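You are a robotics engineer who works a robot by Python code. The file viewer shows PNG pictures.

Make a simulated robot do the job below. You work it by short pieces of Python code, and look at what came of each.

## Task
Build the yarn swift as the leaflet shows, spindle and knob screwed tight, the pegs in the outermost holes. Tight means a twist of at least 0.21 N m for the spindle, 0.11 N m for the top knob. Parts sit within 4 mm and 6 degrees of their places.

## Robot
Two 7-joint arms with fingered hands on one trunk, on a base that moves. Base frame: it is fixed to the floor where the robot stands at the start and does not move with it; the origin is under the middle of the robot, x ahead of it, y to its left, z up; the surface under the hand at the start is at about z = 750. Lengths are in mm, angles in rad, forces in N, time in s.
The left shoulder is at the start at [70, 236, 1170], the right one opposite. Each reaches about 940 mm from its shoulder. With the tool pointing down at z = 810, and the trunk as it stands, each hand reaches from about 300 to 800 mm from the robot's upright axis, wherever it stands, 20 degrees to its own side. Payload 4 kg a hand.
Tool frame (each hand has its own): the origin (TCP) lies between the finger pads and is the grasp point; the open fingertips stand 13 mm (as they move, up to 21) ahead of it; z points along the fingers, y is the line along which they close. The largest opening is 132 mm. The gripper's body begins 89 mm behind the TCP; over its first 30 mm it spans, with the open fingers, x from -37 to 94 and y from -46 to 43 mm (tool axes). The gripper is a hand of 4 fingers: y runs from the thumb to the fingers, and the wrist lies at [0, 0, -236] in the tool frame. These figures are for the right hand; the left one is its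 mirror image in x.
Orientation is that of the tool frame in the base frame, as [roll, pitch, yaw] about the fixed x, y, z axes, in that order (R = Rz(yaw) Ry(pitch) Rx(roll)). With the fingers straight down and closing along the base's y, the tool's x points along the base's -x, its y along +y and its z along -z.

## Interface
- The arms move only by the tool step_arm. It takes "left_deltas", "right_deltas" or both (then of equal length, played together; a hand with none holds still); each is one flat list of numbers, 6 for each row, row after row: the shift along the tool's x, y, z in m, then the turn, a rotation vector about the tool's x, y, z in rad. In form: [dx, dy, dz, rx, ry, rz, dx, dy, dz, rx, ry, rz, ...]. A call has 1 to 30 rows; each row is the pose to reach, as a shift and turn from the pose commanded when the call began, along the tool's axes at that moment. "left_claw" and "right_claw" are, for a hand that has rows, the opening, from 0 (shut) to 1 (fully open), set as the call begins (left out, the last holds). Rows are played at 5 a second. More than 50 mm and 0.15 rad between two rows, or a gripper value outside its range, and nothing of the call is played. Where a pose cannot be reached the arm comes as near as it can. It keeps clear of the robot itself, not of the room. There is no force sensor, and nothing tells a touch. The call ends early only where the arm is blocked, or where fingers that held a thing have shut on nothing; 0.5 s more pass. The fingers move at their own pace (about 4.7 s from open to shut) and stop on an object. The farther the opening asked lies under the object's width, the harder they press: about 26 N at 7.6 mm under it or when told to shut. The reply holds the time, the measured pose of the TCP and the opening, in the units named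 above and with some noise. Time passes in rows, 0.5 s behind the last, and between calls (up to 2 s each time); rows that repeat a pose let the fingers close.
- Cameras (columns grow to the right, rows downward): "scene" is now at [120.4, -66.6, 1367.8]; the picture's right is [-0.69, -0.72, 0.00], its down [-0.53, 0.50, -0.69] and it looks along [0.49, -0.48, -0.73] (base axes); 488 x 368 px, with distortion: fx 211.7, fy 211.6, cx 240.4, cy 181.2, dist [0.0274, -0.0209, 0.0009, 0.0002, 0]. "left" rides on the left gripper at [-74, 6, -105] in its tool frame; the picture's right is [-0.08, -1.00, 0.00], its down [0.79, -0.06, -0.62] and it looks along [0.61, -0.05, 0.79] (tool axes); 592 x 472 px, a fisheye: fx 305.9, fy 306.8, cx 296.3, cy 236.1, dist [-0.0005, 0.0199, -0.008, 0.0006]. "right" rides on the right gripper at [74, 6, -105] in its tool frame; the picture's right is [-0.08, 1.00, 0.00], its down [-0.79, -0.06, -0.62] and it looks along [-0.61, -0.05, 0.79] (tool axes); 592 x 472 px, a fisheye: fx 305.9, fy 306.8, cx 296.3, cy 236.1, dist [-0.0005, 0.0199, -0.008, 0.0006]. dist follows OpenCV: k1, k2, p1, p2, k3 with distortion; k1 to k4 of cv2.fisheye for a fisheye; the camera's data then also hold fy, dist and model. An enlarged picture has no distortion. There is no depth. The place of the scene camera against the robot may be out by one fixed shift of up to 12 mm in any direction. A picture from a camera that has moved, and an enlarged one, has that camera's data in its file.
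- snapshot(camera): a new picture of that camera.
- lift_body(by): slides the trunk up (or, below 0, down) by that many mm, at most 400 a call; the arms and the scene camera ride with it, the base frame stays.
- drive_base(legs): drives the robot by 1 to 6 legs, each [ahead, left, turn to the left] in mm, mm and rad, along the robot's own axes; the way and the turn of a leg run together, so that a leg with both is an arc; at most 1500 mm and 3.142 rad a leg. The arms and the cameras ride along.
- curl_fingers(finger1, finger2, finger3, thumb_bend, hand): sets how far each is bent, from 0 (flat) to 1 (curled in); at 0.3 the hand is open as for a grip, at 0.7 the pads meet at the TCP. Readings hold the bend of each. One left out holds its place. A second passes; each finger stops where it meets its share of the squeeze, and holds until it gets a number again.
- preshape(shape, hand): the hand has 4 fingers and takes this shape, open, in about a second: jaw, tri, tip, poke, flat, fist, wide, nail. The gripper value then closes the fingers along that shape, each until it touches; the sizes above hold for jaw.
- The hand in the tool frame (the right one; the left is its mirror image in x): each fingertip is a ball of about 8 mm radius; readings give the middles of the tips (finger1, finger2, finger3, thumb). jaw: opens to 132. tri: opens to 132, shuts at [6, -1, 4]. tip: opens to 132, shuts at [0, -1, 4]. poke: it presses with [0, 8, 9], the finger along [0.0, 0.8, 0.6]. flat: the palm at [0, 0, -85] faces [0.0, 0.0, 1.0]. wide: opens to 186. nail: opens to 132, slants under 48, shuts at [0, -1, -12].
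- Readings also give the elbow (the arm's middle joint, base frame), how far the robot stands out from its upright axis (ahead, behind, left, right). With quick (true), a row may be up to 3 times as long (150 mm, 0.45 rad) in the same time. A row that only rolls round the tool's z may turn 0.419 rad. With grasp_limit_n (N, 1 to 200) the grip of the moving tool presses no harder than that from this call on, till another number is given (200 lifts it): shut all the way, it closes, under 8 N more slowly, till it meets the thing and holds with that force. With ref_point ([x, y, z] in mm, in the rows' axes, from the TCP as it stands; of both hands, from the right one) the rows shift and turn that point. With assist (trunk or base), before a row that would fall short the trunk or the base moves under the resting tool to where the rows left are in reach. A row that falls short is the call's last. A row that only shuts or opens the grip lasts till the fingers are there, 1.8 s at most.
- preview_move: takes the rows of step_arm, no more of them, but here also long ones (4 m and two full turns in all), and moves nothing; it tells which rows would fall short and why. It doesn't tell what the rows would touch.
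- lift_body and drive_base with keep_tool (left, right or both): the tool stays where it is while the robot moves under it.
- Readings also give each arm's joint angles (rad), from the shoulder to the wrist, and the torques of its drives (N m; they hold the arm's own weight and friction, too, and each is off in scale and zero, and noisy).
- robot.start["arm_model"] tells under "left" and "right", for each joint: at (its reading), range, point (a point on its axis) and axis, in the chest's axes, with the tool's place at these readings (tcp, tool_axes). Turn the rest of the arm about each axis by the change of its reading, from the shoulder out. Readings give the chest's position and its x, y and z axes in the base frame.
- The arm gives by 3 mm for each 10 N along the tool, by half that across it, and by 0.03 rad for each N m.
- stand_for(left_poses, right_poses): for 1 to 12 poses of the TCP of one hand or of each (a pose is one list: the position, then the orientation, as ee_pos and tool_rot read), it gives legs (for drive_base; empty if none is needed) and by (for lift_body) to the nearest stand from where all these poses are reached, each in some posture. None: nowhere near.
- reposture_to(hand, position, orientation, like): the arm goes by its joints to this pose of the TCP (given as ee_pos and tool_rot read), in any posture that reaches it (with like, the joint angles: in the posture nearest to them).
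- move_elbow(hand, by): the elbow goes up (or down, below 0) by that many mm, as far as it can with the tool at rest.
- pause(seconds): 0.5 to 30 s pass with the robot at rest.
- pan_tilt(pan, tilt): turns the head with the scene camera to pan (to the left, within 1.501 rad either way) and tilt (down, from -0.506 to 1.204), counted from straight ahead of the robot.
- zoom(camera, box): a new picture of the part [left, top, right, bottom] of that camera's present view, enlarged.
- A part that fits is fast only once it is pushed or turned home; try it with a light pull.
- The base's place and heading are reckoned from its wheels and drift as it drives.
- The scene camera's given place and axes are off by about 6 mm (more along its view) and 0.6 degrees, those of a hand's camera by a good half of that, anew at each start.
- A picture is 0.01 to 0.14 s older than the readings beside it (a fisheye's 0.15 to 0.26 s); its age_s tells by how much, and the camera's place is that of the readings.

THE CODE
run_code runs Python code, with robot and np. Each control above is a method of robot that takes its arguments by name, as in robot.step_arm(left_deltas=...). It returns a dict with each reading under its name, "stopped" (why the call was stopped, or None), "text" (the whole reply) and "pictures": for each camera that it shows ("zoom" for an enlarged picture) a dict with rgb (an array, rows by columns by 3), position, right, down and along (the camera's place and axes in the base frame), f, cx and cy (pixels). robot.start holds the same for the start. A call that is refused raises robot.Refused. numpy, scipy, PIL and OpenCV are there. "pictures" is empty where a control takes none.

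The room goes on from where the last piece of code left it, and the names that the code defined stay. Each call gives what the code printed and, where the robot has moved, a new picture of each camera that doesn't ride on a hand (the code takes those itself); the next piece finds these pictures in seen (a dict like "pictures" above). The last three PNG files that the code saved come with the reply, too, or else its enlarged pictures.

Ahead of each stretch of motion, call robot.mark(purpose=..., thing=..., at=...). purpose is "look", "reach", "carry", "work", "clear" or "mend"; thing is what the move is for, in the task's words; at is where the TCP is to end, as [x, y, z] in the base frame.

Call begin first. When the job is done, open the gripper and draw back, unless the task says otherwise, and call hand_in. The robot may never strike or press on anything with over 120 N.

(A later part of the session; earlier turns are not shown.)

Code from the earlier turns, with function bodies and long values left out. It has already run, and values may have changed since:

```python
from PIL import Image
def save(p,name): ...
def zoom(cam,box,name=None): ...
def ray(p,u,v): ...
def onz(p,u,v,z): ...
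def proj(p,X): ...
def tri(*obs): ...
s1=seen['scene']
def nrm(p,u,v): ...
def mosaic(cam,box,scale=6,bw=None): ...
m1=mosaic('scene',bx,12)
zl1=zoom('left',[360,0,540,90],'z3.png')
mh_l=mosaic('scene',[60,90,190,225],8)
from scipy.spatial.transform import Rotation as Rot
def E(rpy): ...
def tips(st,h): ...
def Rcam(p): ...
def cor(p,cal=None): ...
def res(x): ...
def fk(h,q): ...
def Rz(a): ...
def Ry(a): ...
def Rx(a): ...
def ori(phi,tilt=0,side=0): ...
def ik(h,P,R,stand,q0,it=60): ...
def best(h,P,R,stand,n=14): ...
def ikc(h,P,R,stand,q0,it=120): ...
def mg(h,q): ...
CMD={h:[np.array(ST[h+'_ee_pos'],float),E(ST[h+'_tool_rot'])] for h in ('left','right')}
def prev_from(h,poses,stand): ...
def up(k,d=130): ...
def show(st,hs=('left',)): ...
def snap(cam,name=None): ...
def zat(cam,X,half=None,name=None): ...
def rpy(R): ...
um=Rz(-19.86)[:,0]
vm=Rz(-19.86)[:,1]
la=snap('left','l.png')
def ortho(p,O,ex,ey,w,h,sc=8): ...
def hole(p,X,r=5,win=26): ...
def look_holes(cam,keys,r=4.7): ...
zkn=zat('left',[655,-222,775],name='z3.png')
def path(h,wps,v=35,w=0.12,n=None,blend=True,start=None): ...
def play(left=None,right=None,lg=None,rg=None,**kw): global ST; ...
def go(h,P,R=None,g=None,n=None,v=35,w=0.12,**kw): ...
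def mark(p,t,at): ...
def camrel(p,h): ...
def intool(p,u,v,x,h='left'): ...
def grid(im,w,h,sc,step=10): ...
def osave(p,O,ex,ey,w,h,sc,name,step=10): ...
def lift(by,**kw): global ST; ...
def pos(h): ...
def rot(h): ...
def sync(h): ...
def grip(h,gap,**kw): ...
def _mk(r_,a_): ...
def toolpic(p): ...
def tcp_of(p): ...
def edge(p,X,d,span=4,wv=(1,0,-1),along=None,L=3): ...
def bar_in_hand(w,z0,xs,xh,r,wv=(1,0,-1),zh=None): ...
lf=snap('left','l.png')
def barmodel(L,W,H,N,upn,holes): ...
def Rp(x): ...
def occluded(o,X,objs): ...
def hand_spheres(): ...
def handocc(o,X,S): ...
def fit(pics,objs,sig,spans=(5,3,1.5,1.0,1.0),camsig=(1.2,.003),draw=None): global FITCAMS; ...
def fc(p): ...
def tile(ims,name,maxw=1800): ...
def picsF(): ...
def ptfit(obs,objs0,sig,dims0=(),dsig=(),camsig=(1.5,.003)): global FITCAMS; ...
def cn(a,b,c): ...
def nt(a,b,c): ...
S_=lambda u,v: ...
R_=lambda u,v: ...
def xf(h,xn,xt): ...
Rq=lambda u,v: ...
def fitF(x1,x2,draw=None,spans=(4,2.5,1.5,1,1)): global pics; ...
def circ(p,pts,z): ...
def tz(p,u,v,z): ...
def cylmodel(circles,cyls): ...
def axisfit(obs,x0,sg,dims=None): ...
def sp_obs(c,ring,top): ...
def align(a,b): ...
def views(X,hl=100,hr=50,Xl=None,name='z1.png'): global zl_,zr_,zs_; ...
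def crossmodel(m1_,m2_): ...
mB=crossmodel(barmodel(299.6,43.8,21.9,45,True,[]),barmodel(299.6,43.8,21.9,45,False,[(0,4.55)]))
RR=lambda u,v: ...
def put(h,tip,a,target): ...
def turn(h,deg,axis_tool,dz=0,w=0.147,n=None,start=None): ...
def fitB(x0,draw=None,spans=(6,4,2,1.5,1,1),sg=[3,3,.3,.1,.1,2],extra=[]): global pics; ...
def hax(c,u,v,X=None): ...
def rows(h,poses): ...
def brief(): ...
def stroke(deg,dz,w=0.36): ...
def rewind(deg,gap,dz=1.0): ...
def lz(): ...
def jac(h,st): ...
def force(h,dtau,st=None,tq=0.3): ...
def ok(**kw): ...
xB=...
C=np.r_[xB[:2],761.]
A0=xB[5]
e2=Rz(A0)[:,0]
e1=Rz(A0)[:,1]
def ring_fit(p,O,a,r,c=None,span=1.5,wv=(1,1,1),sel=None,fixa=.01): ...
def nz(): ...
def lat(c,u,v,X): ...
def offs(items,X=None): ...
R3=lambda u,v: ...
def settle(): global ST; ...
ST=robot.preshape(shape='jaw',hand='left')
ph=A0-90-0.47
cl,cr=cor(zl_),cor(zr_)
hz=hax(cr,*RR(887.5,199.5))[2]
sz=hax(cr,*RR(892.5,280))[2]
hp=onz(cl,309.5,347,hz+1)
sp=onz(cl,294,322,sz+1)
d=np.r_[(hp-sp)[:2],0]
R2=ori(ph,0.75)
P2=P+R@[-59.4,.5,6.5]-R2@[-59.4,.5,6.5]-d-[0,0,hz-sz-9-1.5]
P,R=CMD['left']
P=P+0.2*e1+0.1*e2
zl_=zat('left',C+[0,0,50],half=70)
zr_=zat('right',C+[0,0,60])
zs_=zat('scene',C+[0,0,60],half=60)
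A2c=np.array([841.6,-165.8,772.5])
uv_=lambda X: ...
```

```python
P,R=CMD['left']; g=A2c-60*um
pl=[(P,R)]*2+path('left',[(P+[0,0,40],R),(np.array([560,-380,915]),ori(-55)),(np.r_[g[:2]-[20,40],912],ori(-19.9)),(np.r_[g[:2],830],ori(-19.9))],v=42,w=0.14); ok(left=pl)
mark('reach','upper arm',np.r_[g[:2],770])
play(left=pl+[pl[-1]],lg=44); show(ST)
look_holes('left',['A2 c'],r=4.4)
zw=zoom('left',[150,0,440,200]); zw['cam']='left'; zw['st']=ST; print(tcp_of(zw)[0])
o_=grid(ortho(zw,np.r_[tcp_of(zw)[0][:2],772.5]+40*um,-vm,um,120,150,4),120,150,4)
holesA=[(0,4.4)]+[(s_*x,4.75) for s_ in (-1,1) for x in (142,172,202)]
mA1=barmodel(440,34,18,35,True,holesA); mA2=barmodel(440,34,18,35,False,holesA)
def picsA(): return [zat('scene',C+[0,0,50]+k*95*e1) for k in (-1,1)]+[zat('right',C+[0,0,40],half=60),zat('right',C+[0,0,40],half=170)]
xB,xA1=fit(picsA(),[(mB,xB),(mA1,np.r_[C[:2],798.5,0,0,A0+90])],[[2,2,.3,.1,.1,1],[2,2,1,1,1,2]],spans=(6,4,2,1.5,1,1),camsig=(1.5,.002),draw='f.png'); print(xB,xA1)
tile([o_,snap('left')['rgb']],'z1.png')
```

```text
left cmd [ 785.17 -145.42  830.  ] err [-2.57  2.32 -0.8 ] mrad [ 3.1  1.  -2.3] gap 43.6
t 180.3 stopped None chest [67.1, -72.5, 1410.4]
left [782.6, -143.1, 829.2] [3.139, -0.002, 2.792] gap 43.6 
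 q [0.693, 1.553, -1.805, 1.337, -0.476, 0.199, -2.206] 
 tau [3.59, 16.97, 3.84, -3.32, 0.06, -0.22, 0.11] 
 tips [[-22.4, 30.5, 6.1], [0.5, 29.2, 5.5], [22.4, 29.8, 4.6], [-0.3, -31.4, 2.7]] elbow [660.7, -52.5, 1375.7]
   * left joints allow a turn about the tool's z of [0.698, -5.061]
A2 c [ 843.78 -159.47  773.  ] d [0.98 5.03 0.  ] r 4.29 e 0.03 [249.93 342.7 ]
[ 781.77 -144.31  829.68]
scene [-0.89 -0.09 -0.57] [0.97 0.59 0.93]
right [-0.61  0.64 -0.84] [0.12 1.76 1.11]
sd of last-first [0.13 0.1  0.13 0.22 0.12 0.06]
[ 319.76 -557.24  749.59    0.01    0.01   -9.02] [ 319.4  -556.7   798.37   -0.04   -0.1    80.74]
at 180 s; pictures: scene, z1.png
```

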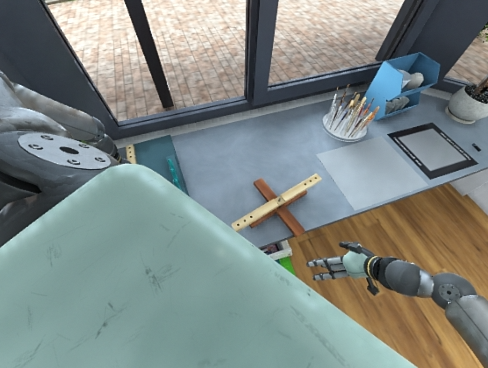

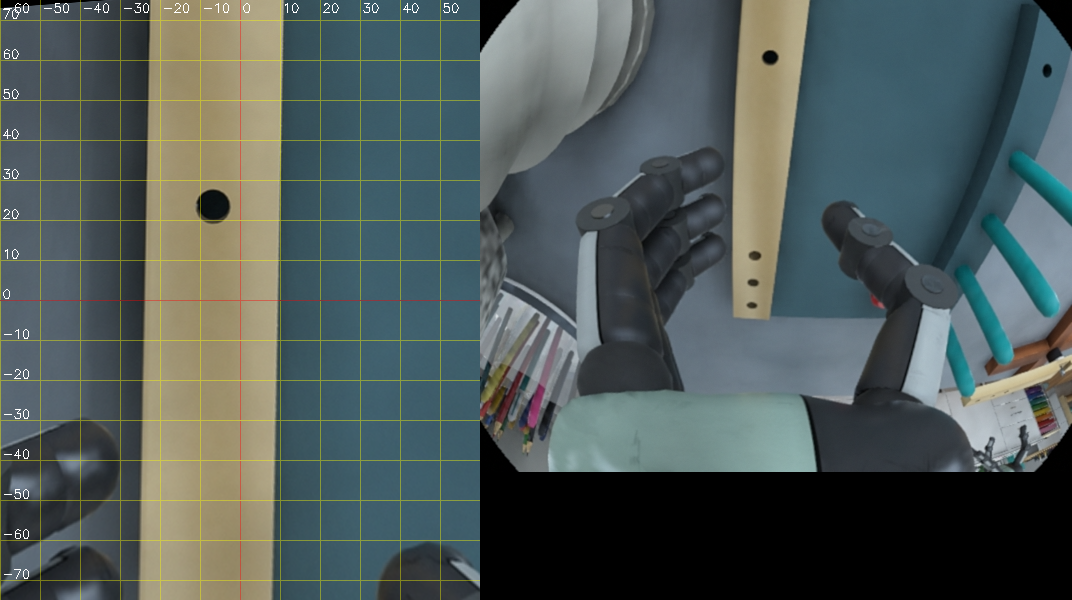

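```python
u2=Rz(-20.9)[:,0]; g=np.array([843.8,-159.5,769.5])-60*u2
P=CMD['left'][0]+g-tcp_of(zw)[0]; R=ori(-20.9)
pl=path('left',[(P+[0,0,25],R),(P,R)],v=15); ok(left=pl); play(left=pl)
grip('left',0); show(ST)
a0=bar_in_hand(34,-3,[-95,-35,80,120],-60,4.4)
save(snap('left'),'z1.png')
```

```text
left cmd [ 791.15 -139.2   769.82] err [-0.05  1.5   0.38] mrad [-1.3 -1.7 -0.8] gap 43.5
left cmd [ 791.15 -139.2   769.82] err [-1.75  0.8   0.68] mrad [-3.1 -0.9 -0.8] gap 29.0
t 183.5 stopped None chest [66.6, -72.9, 1410.4]
left [789.4, -138.4, 770.5] [-3.139, 0.002, 2.776] gap 29.0 
 q [0.585, 1.381, -1.85, 1.119, -0.323, 0.276, -2.161] 
 tau [2.87, 17.16, 1.85, -4.2, -0.41, -0.3, 0.02] 
 tips [[-23.1, 21.0, 4.8], [-0.4, 20.6, 5.3], [23.1, 20.5, 4.8], [0.0, -25.2, 3.0]] elbow [654.2, -82.8, 1325.3]
   * left joints allow a turn about the tool's z of [0.873, -5.411]
x -95 edges 15.65 -18.50 mid [-94.92  -1.4   -3.47]
x -35 edges 15.55 -18.65 mid [-35.25  -1.51  -3.63]
x 80 edges 15.25 -18.85 mid [79.54 -1.78 -3.31]
x 120 edges 15.25 -18.85 mid [119.42  -1.78  -3.31]
hole (array([-57.65,  -1.56,  -3.  ]), array([312.86, 369.47]), np.float64(4.411897496976721), np.float64(0.028228879315277844))
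at 184 s; pictures: scene, z1.png
```

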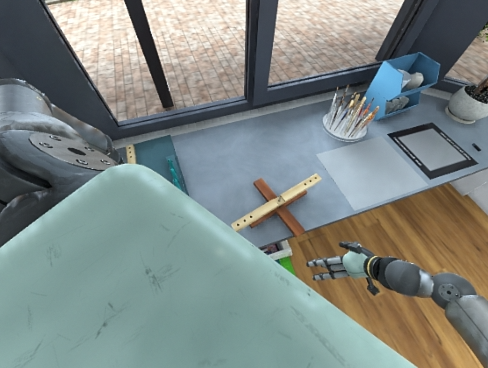

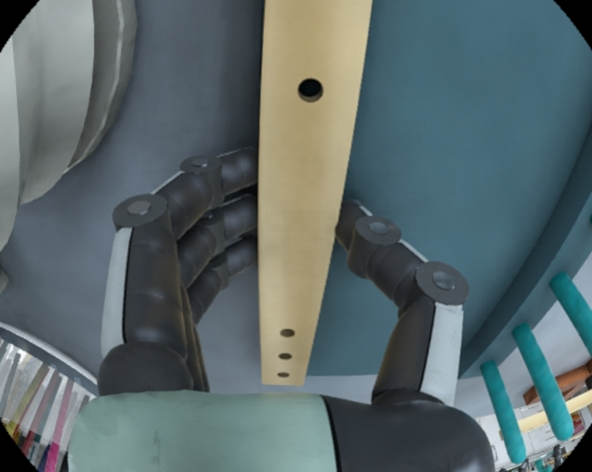

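```python
C=np.r_[(xB[:2]+xA1[:2])/2,761.]
hA=np.array([-57.7,-1.55,-2.8]); ph=xA1[5]-90-0.1; Rt=ori(ph,0.8); Pt=np.r_[C[:2],851]-Rt@hA
mark('carry','upper arm',Pt-[0,0,35])
sync('left'); P,R=CMD['left']
pl=path('left',[(P+[0,0,25],R)],n=3)
pl+=path('left',[(P+[0,0,145]-70*vm-15*um,ori(-20,.8)),(np.array([590,-385,915]),ori(-15,.8)),(Pt+[60,35,30],Rt),(Pt,Rt)],v=36,w=0.11,start=pl[-1]); print(len(pl)); ok(left=pl)
play(left=pl); settle(); show(ST)
a1=bar_in_hand(34,-3,[-95,-35,80,120],-57.7,4.4)
zl_=zat('left',C+[0,0,80],half=70); zr_=zat('right',C+[0,0,60]); zs_=zat('scene',C+[0,0,60],half=60); tile([zl_['rgb'],zr_['rgb'][::-1,::-1],zs_['rgb']],'z1.png')
```

```text
27
left cmd [ 262.94 -546.06  847.39] err [ 1.46  0.26 -1.29] mrad [-1.6  0.2 -2.2] gap 28.9
settled [ 264.8 -545.8  846.3] [0.4 0.  0.2]
t 189.8 stopped None chest [64.5, -75.6, 1408.8]
left [264.8, -545.8, 846.3] [-3.138, 0.014, 2.976] gap 28.9 
 q [1.105, 0.374, -1.655, 1.349, -1.218, -0.372, -0.997] 
 tau [19.22, -0.01, 8.07, 1.11, -0.06, -0.28, 0.04] 
 tips [[-23.1, 21.0, 4.8], [-0.4, 20.6, 5.3], [23.1, 20.5, 4.8], [0.0, -25.2, 3.0]] elbow [469.0, -374.3, 1257.7]
x -95 edges 15.60 -18.05 mid [-95.18  -1.29  -1.88]
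x -35 edges 15.75 -18.30 mid [-35.06  -1.27  -3.16]
x 80 edges 16.00 -18.75 mid [76.59 -1.24 -5.31]
x 120 edges 16.15 -18.80 mid [114.62  -1.15  -5.91]
hole (array([-58.04,  -1.25,  -3.  ]), array([310.2 , 327.87]), np.float64(4.34452482534879), np.float64(0.03254754817309902))
at 190 s; pictures: scene, z1.png
```

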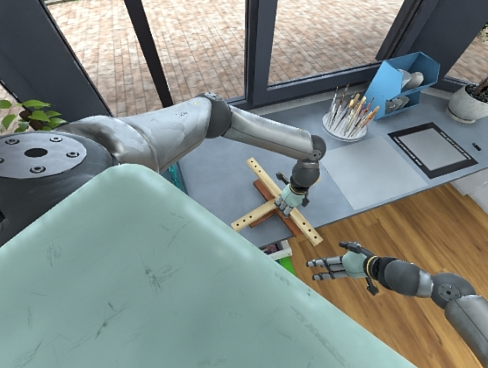

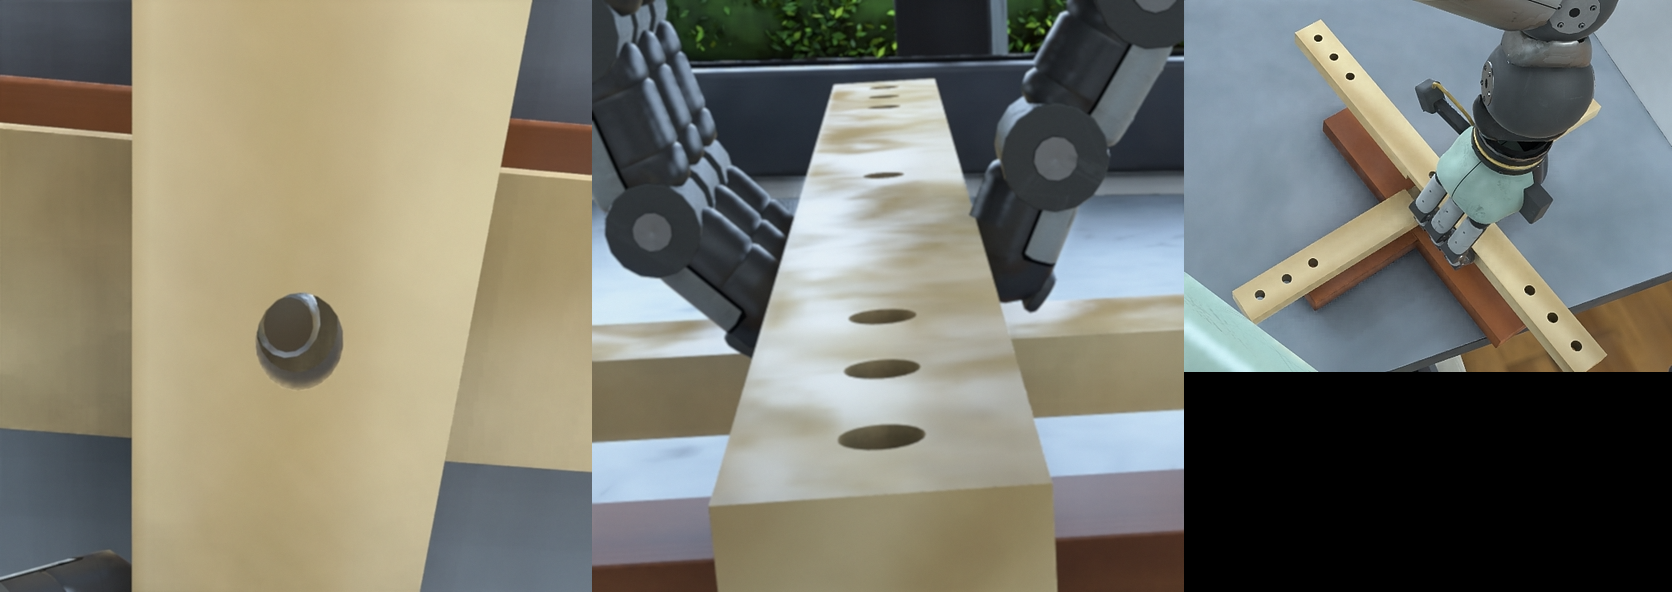

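```python
cl=cor(zl_); T_,R_t=tcp_of(zl_); hz=(T_+R_t@[-58,-1.25,-2.65])[2]
hp=onz(cl,299.5,341,hz); sp=onz(cl,288,322,827.3); print(hp,sp,Rz(A0).T@(hp-sp))
def picsA2(): return [zat('scene',C+[0,0,60]+k*100*e) for k in (-1,1) for e in (e1,e2)]+[zat('right',C+[0,0,50],half=60),zat('right',C+[0,0,40],half=170),zat('left',C+[0,0,60],half=130)]
xA1,xA2=fit(picsA2(),[(mA1,xA1),(mA2,np.r_[hp[:2],hz-18,0,.3,A0-.4])],[[1,1,.5,.3,.3,1],[2,2,2,1,1,1]],spans=(4,3,2,1.5,1,1),camsig=(1.5,.002)); print(xA1,xA2)
d=np.r_[(hp-sp)[:2],0]
P,R=CMD['left']; R2=Rp(np.r_[0,0,0,0,0,xA1[5]-90])@Rp(np.r_[0,0,0,0,xA2[4],xA2[5]]).T@R; hA=np.array([-58,-1.25,-2.65])
P2=P+R@hA-R2@hA-d-[0,0,hz-838]
go('left',P2,R2,n=3); settle()
zl_=zat('left',C+[0,0,70]); zr_=zat('right',C+[0,0,60]); tile([zl_['rgb'],zr_['rgb'][::-1,::-1]],'z1.png')
```

```text
[ 321.25 -557.66  849.26] [ 319.53 -557.13  827.3 ] [ 1.79 -0.25 21.96]
scene [-0.66  0.35 -1.86] [ 1.33 -0.44  0.64]
right [ 0.41  1.26 -0.01] [1.86 1.12 0.84]
left [-0.34 -0.58  0.45] [ 1.14 -0.14  0.14]
sd of last-first [0.18 0.23 0.11 0.38 0.15 0.09]
[ 319.42 -557.65  798.14    0.07   -0.06   80.82] [ 320.83 -557.28  831.61   -0.37    0.66   -9.59]
left cmd [ 261.19 -545.94  835.46] err [ 0.61  0.14 -1.66] mrad [-0.3  1.6  1.8] gap 28.9
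settled [ 261.6 -545.9  834. ] [-0.2 -0.1  0.2]
at 191 s; pictures: scene, z1.png
```

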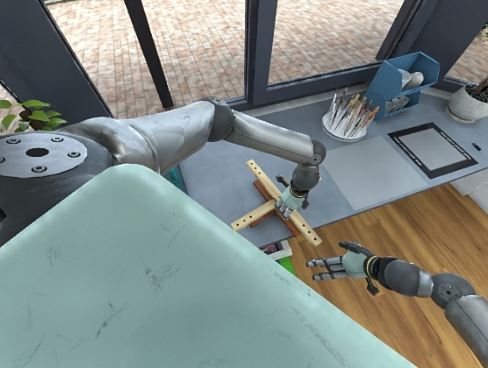

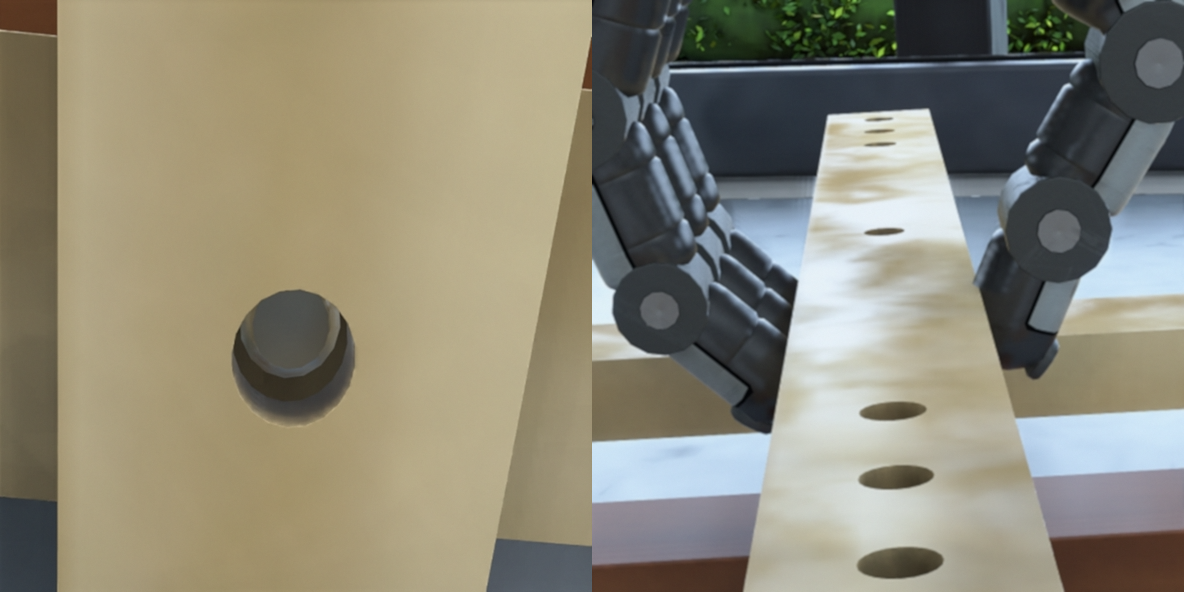

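```python
cl=cor(zl_); T_,R_t=tcp_of(zl_); hz=(T_+R_t@hA)[2]
hp=onz(cl,293.5,358,hz); sp=onz(cl,290,323,827.3); d=np.r_[(hp-sp)[:2],0]; print(hz,Rz(A0).T@d)
P,R=CMD['left']; P=P-d
play(left=[(P-[0,0,dz],R) for dz in (0,1.5,4,7,10,10.5)]); show(ST)
zl_=zat('left',C+[0,0,60],half=70); zr_=zat('right',C+[0,0,50]); zs_=zat('scene',C+[0,0,60],half=25); tile([zl_['rgb'],zr_['rgb'][::-1,::-1],zs_['rgb']],'z1.png')
```

```text
837.6934785350043 [-0.75  0.09  0.  ]
left cmd [ 261.92 -546.14  824.96] err [-0.52 -0.86  1.34] mrad [-6.  -2.5  2.6] gap 28.9
t 192.7 stopped None chest [63.4, -74.0, 1409.5]
left [261.4, -547.0, 826.3] [-3.136, 0.029, 2.988] gap 28.9 
 q [1.079, 0.339, -1.676, 1.283, -1.178, -0.387, -1.019] 
 tau [16.73, -0.45, 6.06, 0.35, 0.01, -0.27, 0.07] 
 tips [[-23.1, 21.0, 4.8], [-0.4, 20.6, 5.3], [23.1, 20.5, 4.8], [-0.3, -24.4, 2.5]] elbow [459.6, -375.2, 1246.4]
   * left joints allow a turn about the tool's z of [2.443, -4.363]
at 193 s; pictures: scene, z1.png
```

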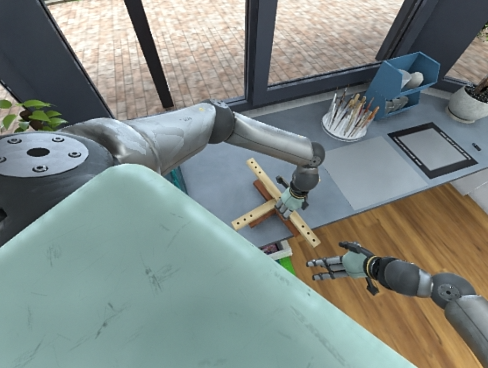

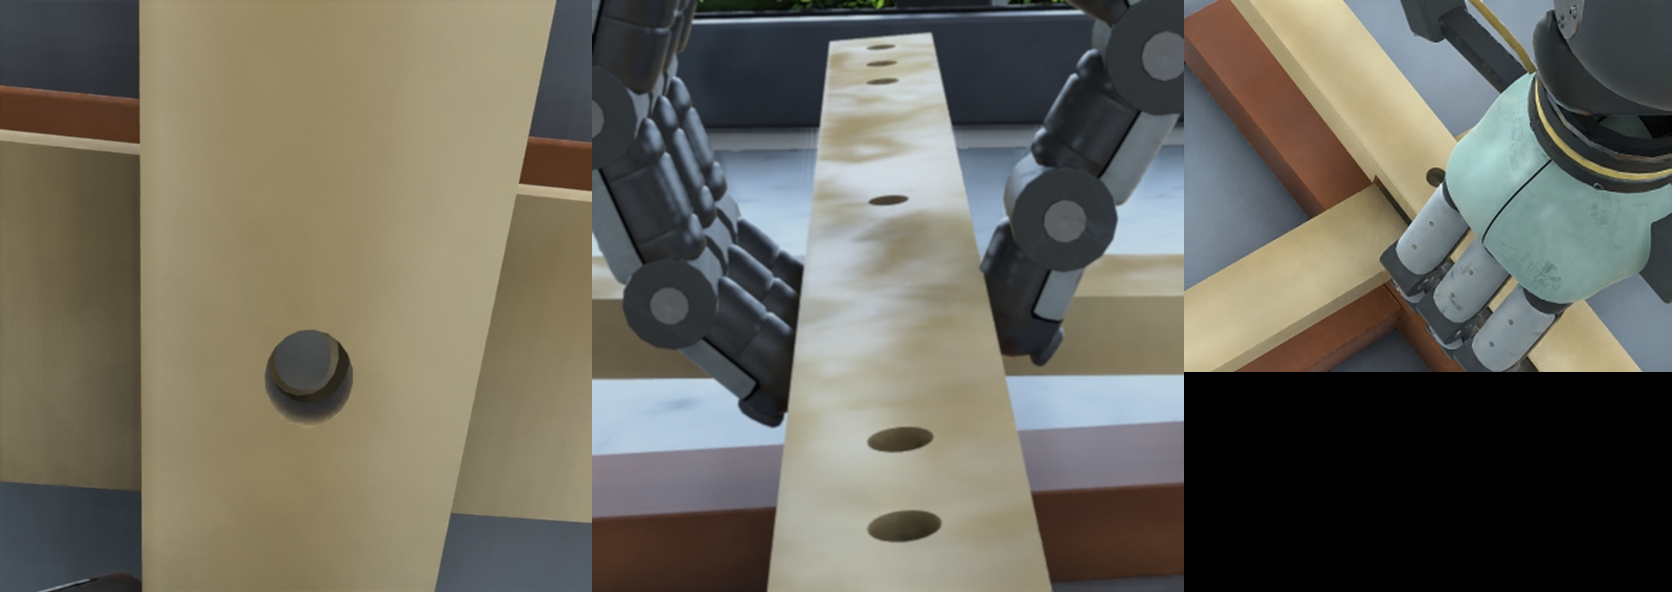

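```python
mark('mend','upper arm',[262,-546,813])
P,R=CMD['left']; d=0.7*e2+0.7*e1
play(left=[(P+[0,0,4]+d*.5,R),(P+[0,0,6.5]+d,R)]); settle(); show(ST)
zl_=zat('left',C+[0,0,70]); zr_=zat('right',C+[0,0,50]); zs_=zat('scene',C+[0,0,60],half=25); tile([zl_['rgb'],zr_['rgb'][::-1,::-1],zs_['rgb']],'z1.png')
```

```text
left cmd [ 262.72 -545.56  831.46] err [ 0.98 -2.24 -2.06] mrad [-3.3  2.1 -2.3] gap 28.9
settled [ 263.7 -547.9  829.5] [ 0.  -0.1  0.1]
t 193.8 stopped None chest [64.1, -75.2, 1408.7]
left [263.7, -547.9, 829.5] [-3.14, 0.025, 2.986] gap 28.9 
 q [1.082, 0.349, -1.67, 1.299, -1.187, -0.382, -1.016] 
 tau [19.11, 0.96, 7.14, 0.31, -0.54, -0.57, 0.07] 
 tips [[-23.1, 21.0, 4.8], [-0.4, 20.6, 5.3], [23.1, 20.5, 4.8], [-0.3, -24.4, 2.5]] elbow [460.9, -373.8, 1249.6]
at 194 s; pictures: scene, z1.png
```

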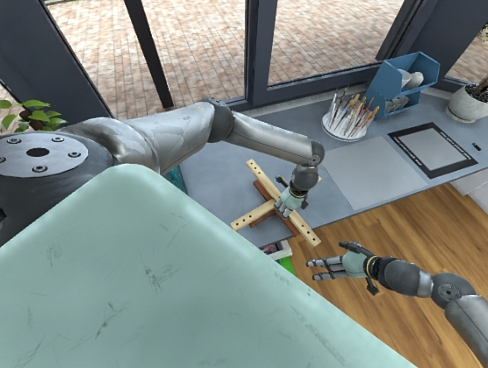

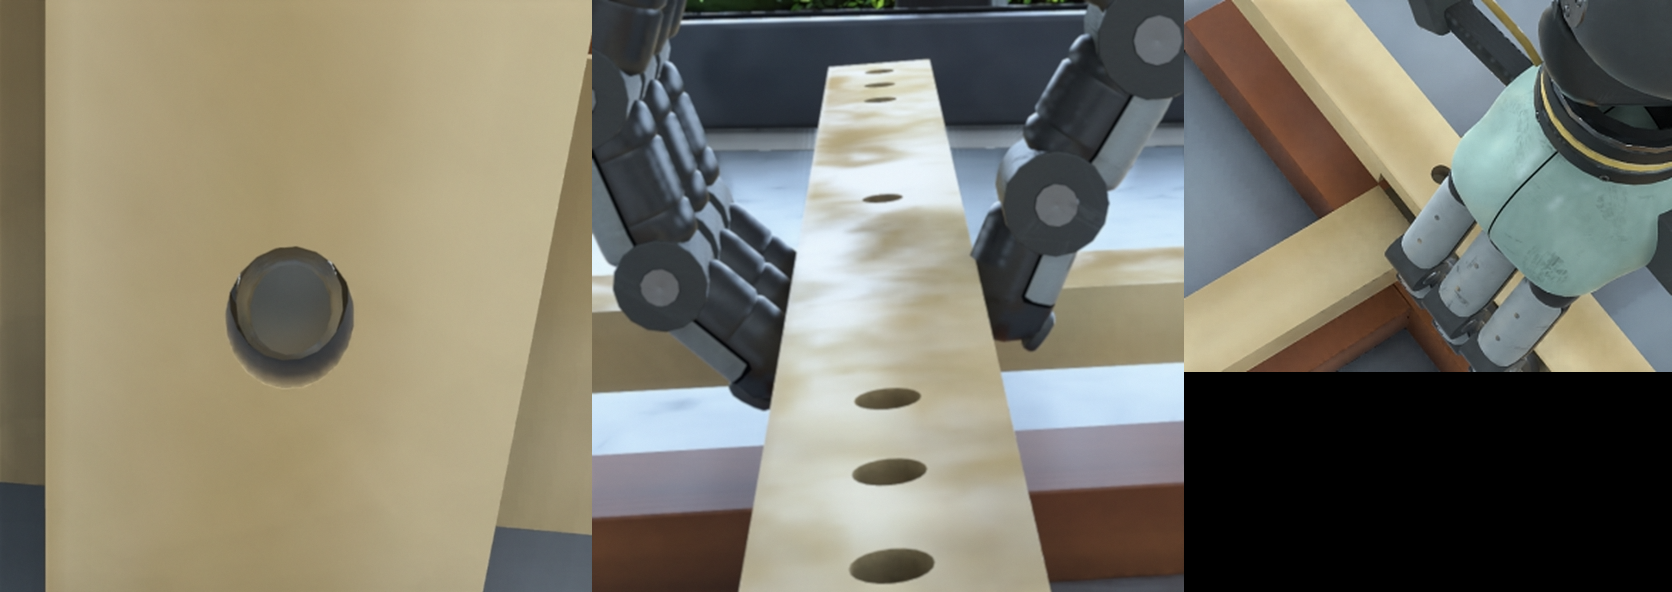

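```python
mark('carry','upper arm',[262,-546,813])
P,R=CMD['left']; R=Rot.from_rotvec(np.radians(0.3)*e1).as_matrix()@R
play(left=[(P-[0,0,dz],R) for dz in (2,4,6,7)]); brief()
if pos('left')[2]-CMD['left'][0][2]<0.3:
    P=CMD['left'][0]-0.3*d
    play(left=[(P-[0,0,dz],R) for dz in (3,6,9,11,11.3)]); brief()
zl_=zat('left',C+[0,0,60],half=70); zr_=zat('right',C+[0,0,50]); zs_=zat('scene',C+[0,0,60],half=25); tile([zl_['rgb'],zr_['rgb'][::-1,::-1],zs_['rgb']],'z1.png')
```

```text
left cmd [ 262.72 -545.56  824.46] err [ 2.28 -0.84 -0.76] mrad [-2.3 -4.4  0.7] gap 29.2
  tau L [19.21, 0.21, 7.28, 0.42, -0.25, -0.51, 0.03] R [8.39, 5.67, 7.68, 5.99, 0.8, 0.21, -0.08] tips [-0.4, 20.6, 5.3] [-0.3, -24.4, 2.5]
left cmd [ 262.48 -545.73  813.16] err [ 1.32 -1.37  2.24] mrad [ -1.3 -12.6   0.8] gap 29.3
  tau L [15.19, -1.01, 5.52, 0.29, 0.16, 0.07, 0.04] R [8.75, 4.37, 7.67, 5.59, 0.72, 0.31, -0.02] tips [-0.4, 20.6, 5.3] [-0.3, -24.4, 2.5]
at 196 s; pictures: scene, z1.png
```

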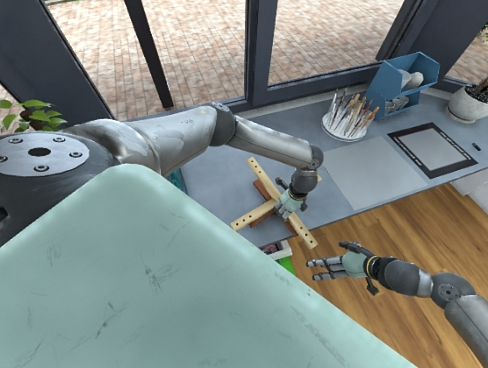

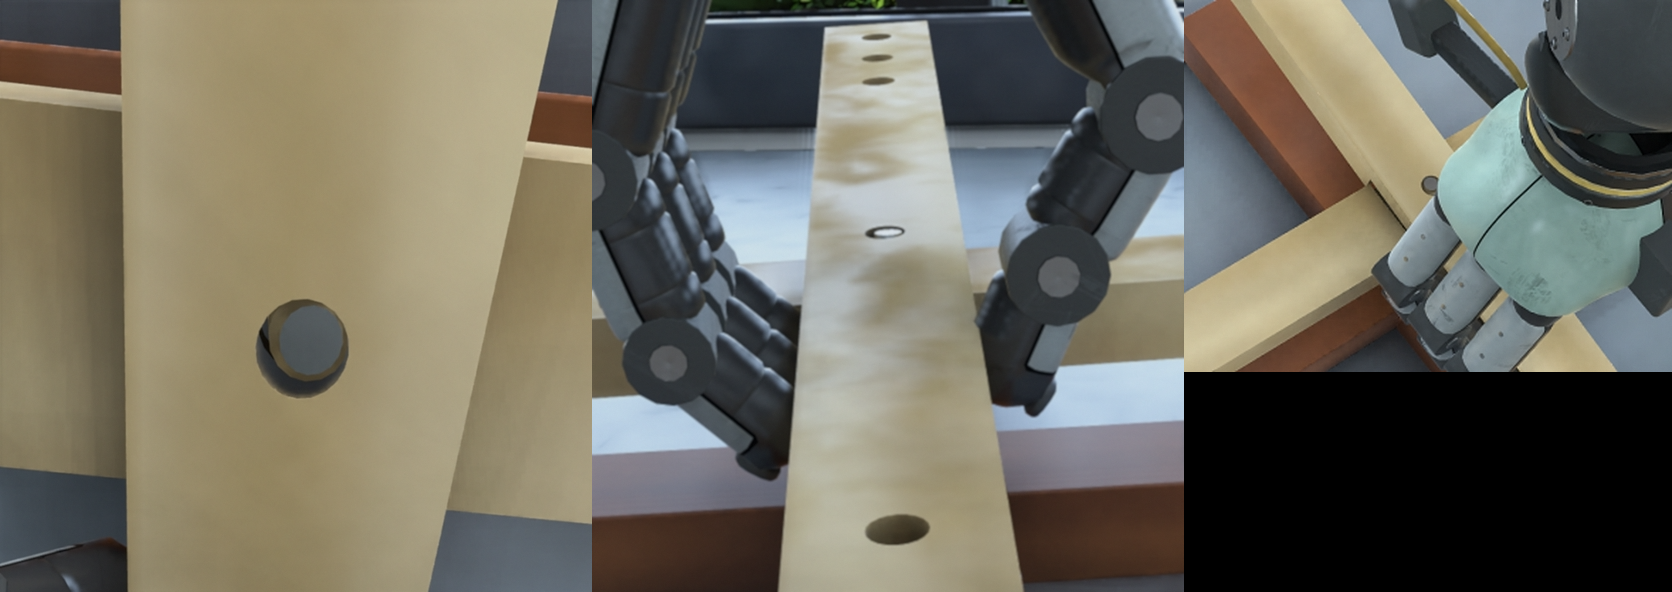

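```python
mark('mend','upper arm',[262,-546,813])
P,R=CMD['left']; Pc=np.r_[P[:2],822.8]-0.4*e1
pl=[(Pc-[0,0,4],R),(Pc+[0,0,1],R)]+[(Pc+a*e1+b*e2,R) for a,b in ((-.7,0),(-.3,-.7),(0,0))]
play(left=pl); settle(); show(ST)
zl_=zat('left',C+[0,0,60],half=70); zr_=zat('right',C+[0,0,50]); zs_=zat('scene',C+[0,0,60],half=25); tile([zl_['rgb'],zr_['rgb'][::-1,::-1],zs_['rgb']],'z1.png')
```

```text
left cmd [ 262.41 -546.13  822.8 ] err [ 0.69 -1.77 -1.8 ] mrad [-2.1 -3.4  0.7] gap 28.7
settled [ 263. -548.  821.] [-0.1 -0.1  0. ]
t 197.6 stopped None chest [64.8, -75.1, 1409.0]
left [263.0, -548.0, 821.0] [-3.14, 0.024, 2.986] gap 28.7 
 q [1.072, 0.34, -1.676, 1.274, -1.169, -0.382, -1.031] 
 tau [19.42, -1.35, 7.65, 1.05, -0.1, -0.29, 0.05] 
 tips [[-22.8, 20.9, 6.5], [-0.4, 20.6, 5.3], [23.1, 20.5, 4.8], [-0.3, -24.4, 2.5]] elbow [457.6, -375.1, 1245.4]
at 198 s; pictures: scene, z1.png
```

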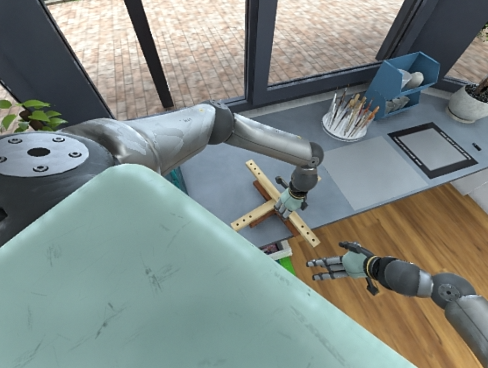

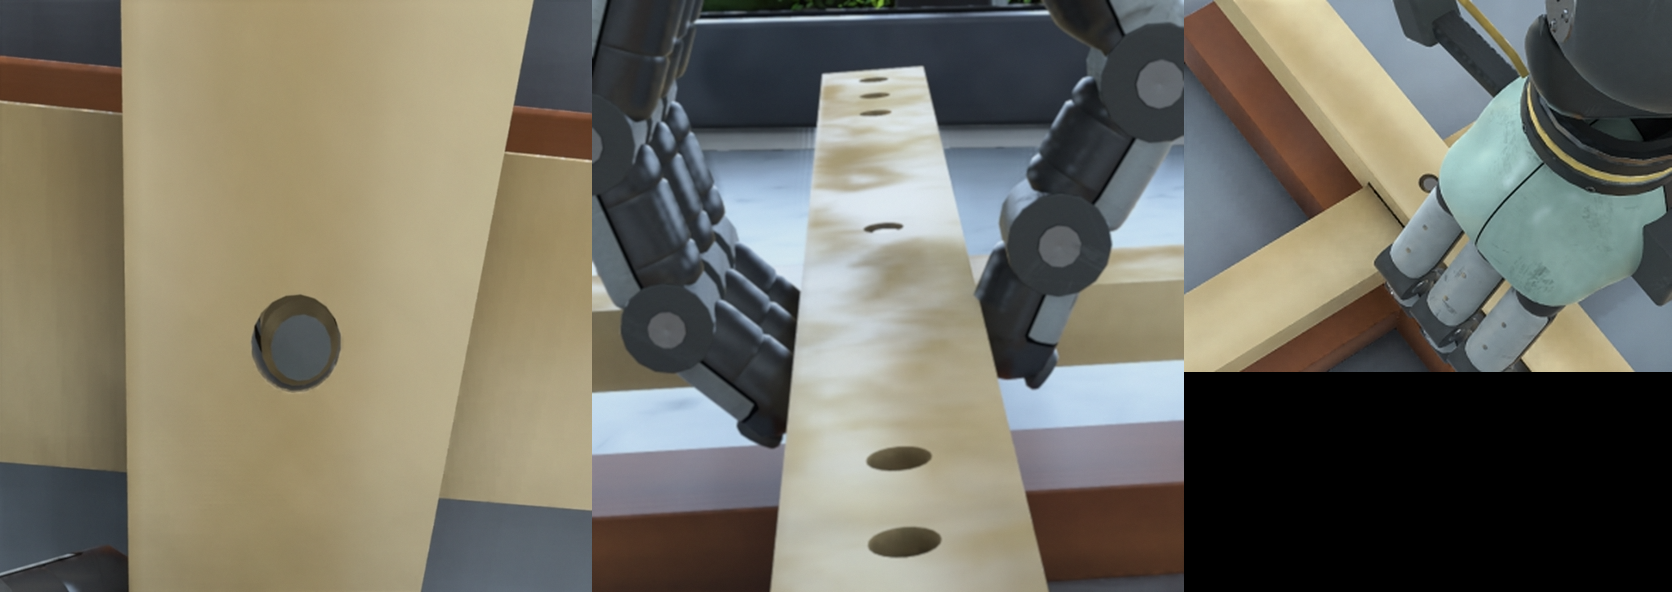

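```python
xA1,xA2=fit(picsA2(),[(mA1,xA1),(mA2,np.r_[C[:2],809.5,0,-2.5,A0+.2])],[[1,1,.5,1,1,1],[2,2,2,1,2,1]],spans=(6,4,3,2,1.5,1,1),camsig=(1.5,.002),draw='f.png'); print(xA1,xA2,Rz(A0).T@(xA2-xA1)[:3])
a1=bar_in_hand(34,-4,[-95,-35,80,120],-57.7,4.4)
```

```text
scene [-0.13  0.47 -1.03] [ 1.26 -0.01  0.53]
right [-0.11  0.87 -1.15] [1.8  0.53 0.87]
left [-0.57 -0.27  1.23] [ 0.39 -0.2  -0.02]
sd of last-first [0.16 0.18 0.13 0.48 0.16 0.09]
[ 320.02 -558.26  798.06    0.12   -0.07   80.78] [ 320.55 -556.94  809.58   -1.15   -1.81   -8.81] [ 0.32  1.39 11.51]
x -95 edges 16.80 -17.65 mid [-94.78  -0.35  -5.39]
x -35 edges 16.45 -17.65 mid [-35.13  -0.58  -4.31]
x 80 edges 15.75 -17.80 mid [82.12 -1.11 -2.58]
x 120 edges 15.50 -17.85 mid [123.86  -1.3   -1.93]
hole (array([-57.57,  -0.51,  -4.  ]), array([299.42, 331.76]), np.float64(4.386103387973185), np.float64(0.03265602221791042))
at 198 s; pictures: none, as the robot has not moved
```

```python
def about(h,pt_tool,dR,dP):
    P,R=CMD[h]; R2=dR@R; return P+R@pt_tool-R2@pt_tool+dP,R2
dR=Rp(np.r_[0,0,0,0,-0.1,xA1[5]-90+.1])@Rp(np.r_[0,0,0,-1.0,xA2[4],xA2[5]]).T
P,R=about('left',np.array([-57.6,-.6,2]),dR,0)
play(left=[(P,R),(P-[0,0,2],R),(P-[0,0,4],R),(P-[0,0,5.5],R)]); settle(); brief()
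def viewA():
    global zl_,zr_,zs_
    zl_=zat('left',C+[0,0,60],half=70); zr_=zat('right',C+[0,0,50]); zs_=zat('scene',C+[0,0,60],half=15); tile([zl_['rgb'],zr_['rgb'][::-1,::-1],zs_['rgb']],'z1.png')
viewA()
xA1,xA2=fit(picsA2(),[(mA1,xA1),(mA2,np.r_[C[:2],806,0,-.5,A0]),],[[1,1,.5,1,1,1],[2,2,2,1,2,1]],spans=(6,4,3,2,1.5,1,1),camsig=(1.5,.002)); print(xA1,xA2,Rz(A0).T@(xA2-xA1)[:3])
```

```text
left cmd [ 262.51 -545.88  819.03] err [ 1.29 -0.12  0.67] mrad [-4.1 -8.   6. ] gap 29.1
settled [ 263.8 -545.9  819.7] [0.  0.1 0. ]
  tau L [17.58, -0.85, 6.34, 0.78, -0.21, -0.02, 0.1] R [8.58, 5.26, 7.35, 6.02, 0.7, 0.26, 0.01] tips [-0.4, 20.6, 5.3] [-0.3, -24.4, 2.5]
scene [-0.08 -0.58  1.61] [-1.39  0.04 -4.37]
right [ 0.77 -0.69 -1.84] [-3.19 -3.12  2.21]
left [ 0.35 -0.79  1.42] [ 0.25  0.55 -1.27]
sd of last-first [0.2  0.21 0.17 0.53 0.17 0.09]
[ 319.91 -558.01  798.41    0.29   -0.07   81.1 ] [ 321.69 -558.01  805.18   -0.49   -1.05   -9.85] [1.76 0.28 6.77]
at 199 s; pictures: scene, z1.png
```

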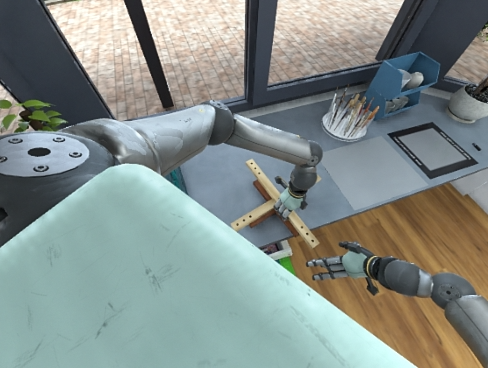

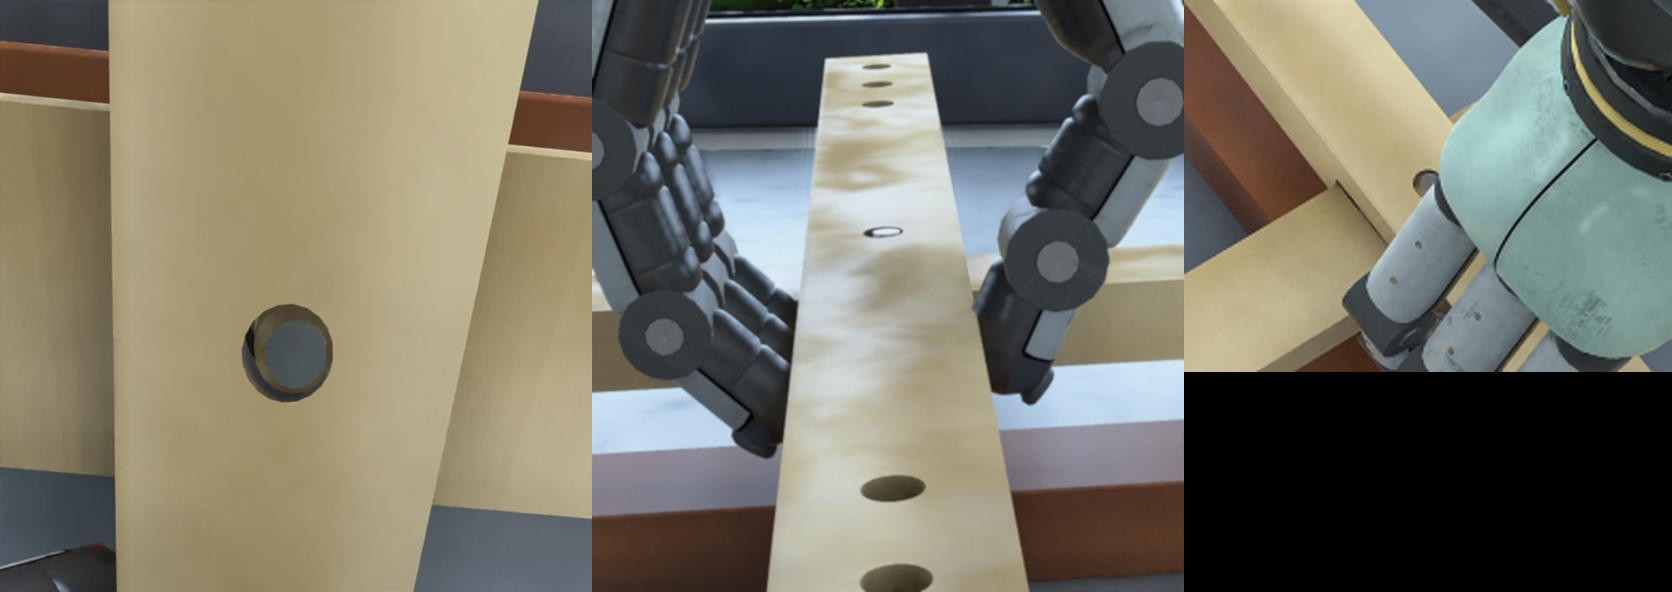

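```python
P,R=CMD['left']
play(left=[(P+[0,0,2]-0.4*e1,R),(P+[0,0,2]-1.0*e1,R),(P+[0,0,.5]-1.0*e1,R)]); settle(); brief(); viewA()
```

```text
left cmd [ 262.35 -546.86  819.53] err [ 2.05 -0.54 -3.33] mrad [ 0.  -1.6  6. ] gap 29.1
settled [ 264.2 -547.6  816.4] [-0.2 -0.2  0.2]
  tau L [19.64, -0.25, 7.72, 1.16, -0.08, -0.24, 0.08] R [8.55, 5.34, 7.23, 5.86, 0.82, 0.22, 0.0] tips [-0.4, 20.6, 5.3] [-0.3, -24.4, 2.5]
at 201 s; pictures: scene, z1.png
```

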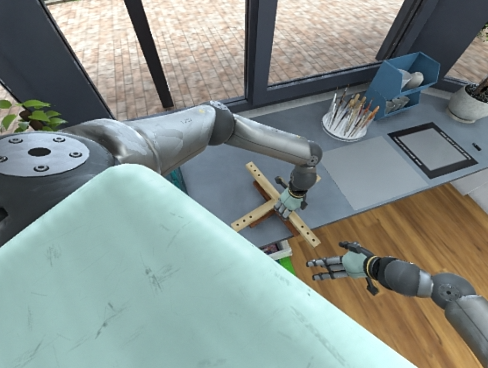

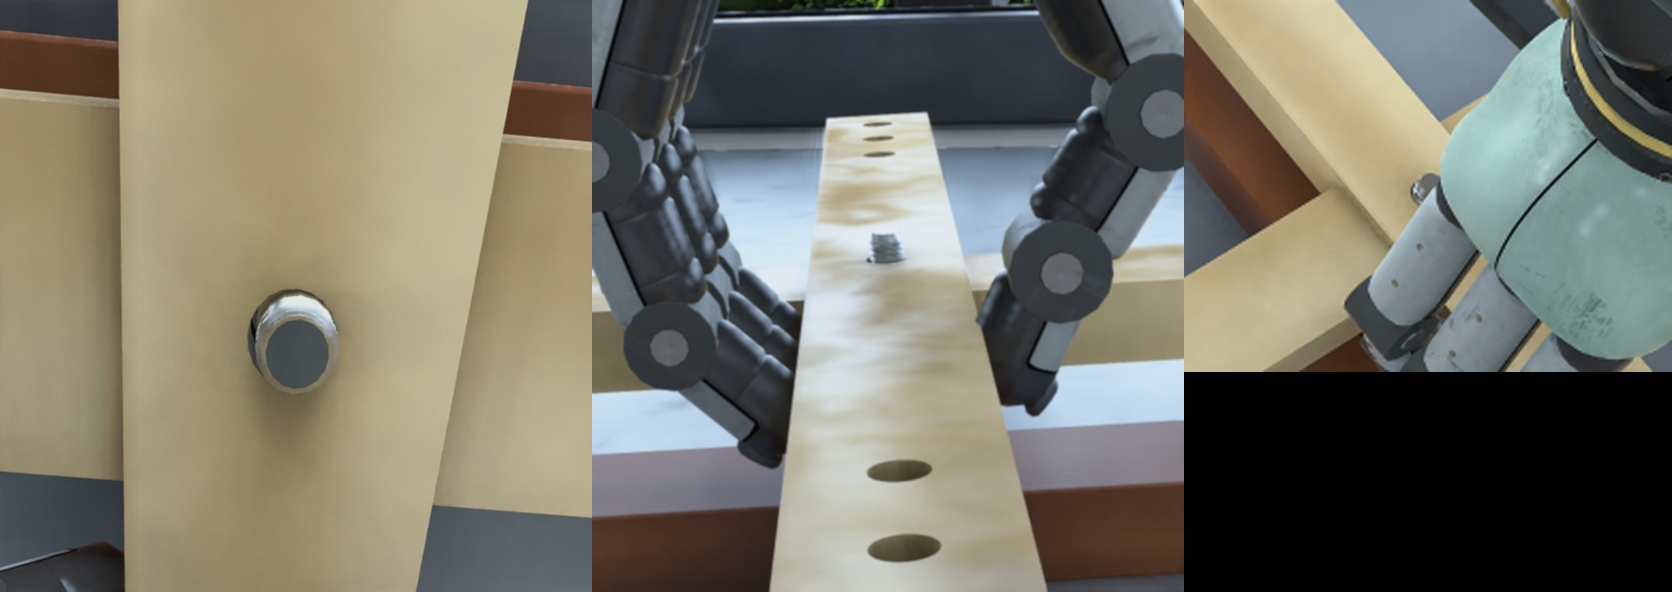

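```python
mark('carry','upper arm',[262,-547,813])
P,R=CMD['left']
play(left=[(P-[0,0,dz],R) for dz in (2,4,5.5,6)]); brief(); viewA()
xA1,xA2=fit(picsA2(),[(mA1,np.r_[C[:2],798.3,0,0,80.9]),(mA2,np.r_[C[:2],798.8,0,-.5,-9]),],[[1,1,.5,1,1,1],[2,2,2,1,2,1]],spans=(6,4,3,2,1.5,1,1),camsig=(1.5,.002)); print(xA1,xA2,Rz(A0).T@(xA2-xA1)[:3])
ck=cor(zkn)
print(tri((ck,275,396),(cor(m1),550,870),(cor(zl1),201,231)))
for z in (770,772,774): print(circ(ck,[(276,324),(325,337),(352,380),(335,420),(276,444),(215,415),(200,378),(225,337)],z))
print(circ(ck,[(276,359),(328,396),(276,434),(222,396)],778))
```

```text
left cmd [ 262.35 -546.86  813.53] err [ 1.85  0.06 -1.43] mrad [ 0.  -1.6  6. ] gap 29.1
  tau L [18.92, -1.27, 7.05, 0.74, -0.01, -0.33, 0.09] R [8.36, 4.91, 7.54, 6.18, 0.79, 0.26, -0.08] tips [-0.4, 20.6, 5.3] [-0.3, -24.4, 2.5]
scene [-0.02 -0.2  -0.94] [ 0.23 -0.17 -0.31]
right [ 0.09  0.07 -1.33] [-0.02 -0.78  0.06]
left [-0.22  0.08 -0.67] [ 0.07  0.01 -0.34]
sd of last-first [0.15 0.15 0.13 0.5  0.16 0.08]
[ 320.12 -557.24  798.09   -0.06    0.04   81.43] [ 319.28 -557.24  798.63   -0.19    0.18   -8.92] [-0.83 -0.13  0.54]
(array([ 634.22, -212.28,  774.94]), [0.49, 1.33, 1.41])
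(array([ 632.76, -212.13,   15.88]), np.float64(0.2482219041036361))
(array([ 634.26, -212.65,   15.77]), np.float64(0.24650884620526486))
(array([ 635.75, -213.17,   15.66]), np.float64(0.2447957883069191))
(array([ 635.67, -212.99,   10.33]), np.float64(0.5011277613924751))
at 202 s; pictures: scene, z1.png
```

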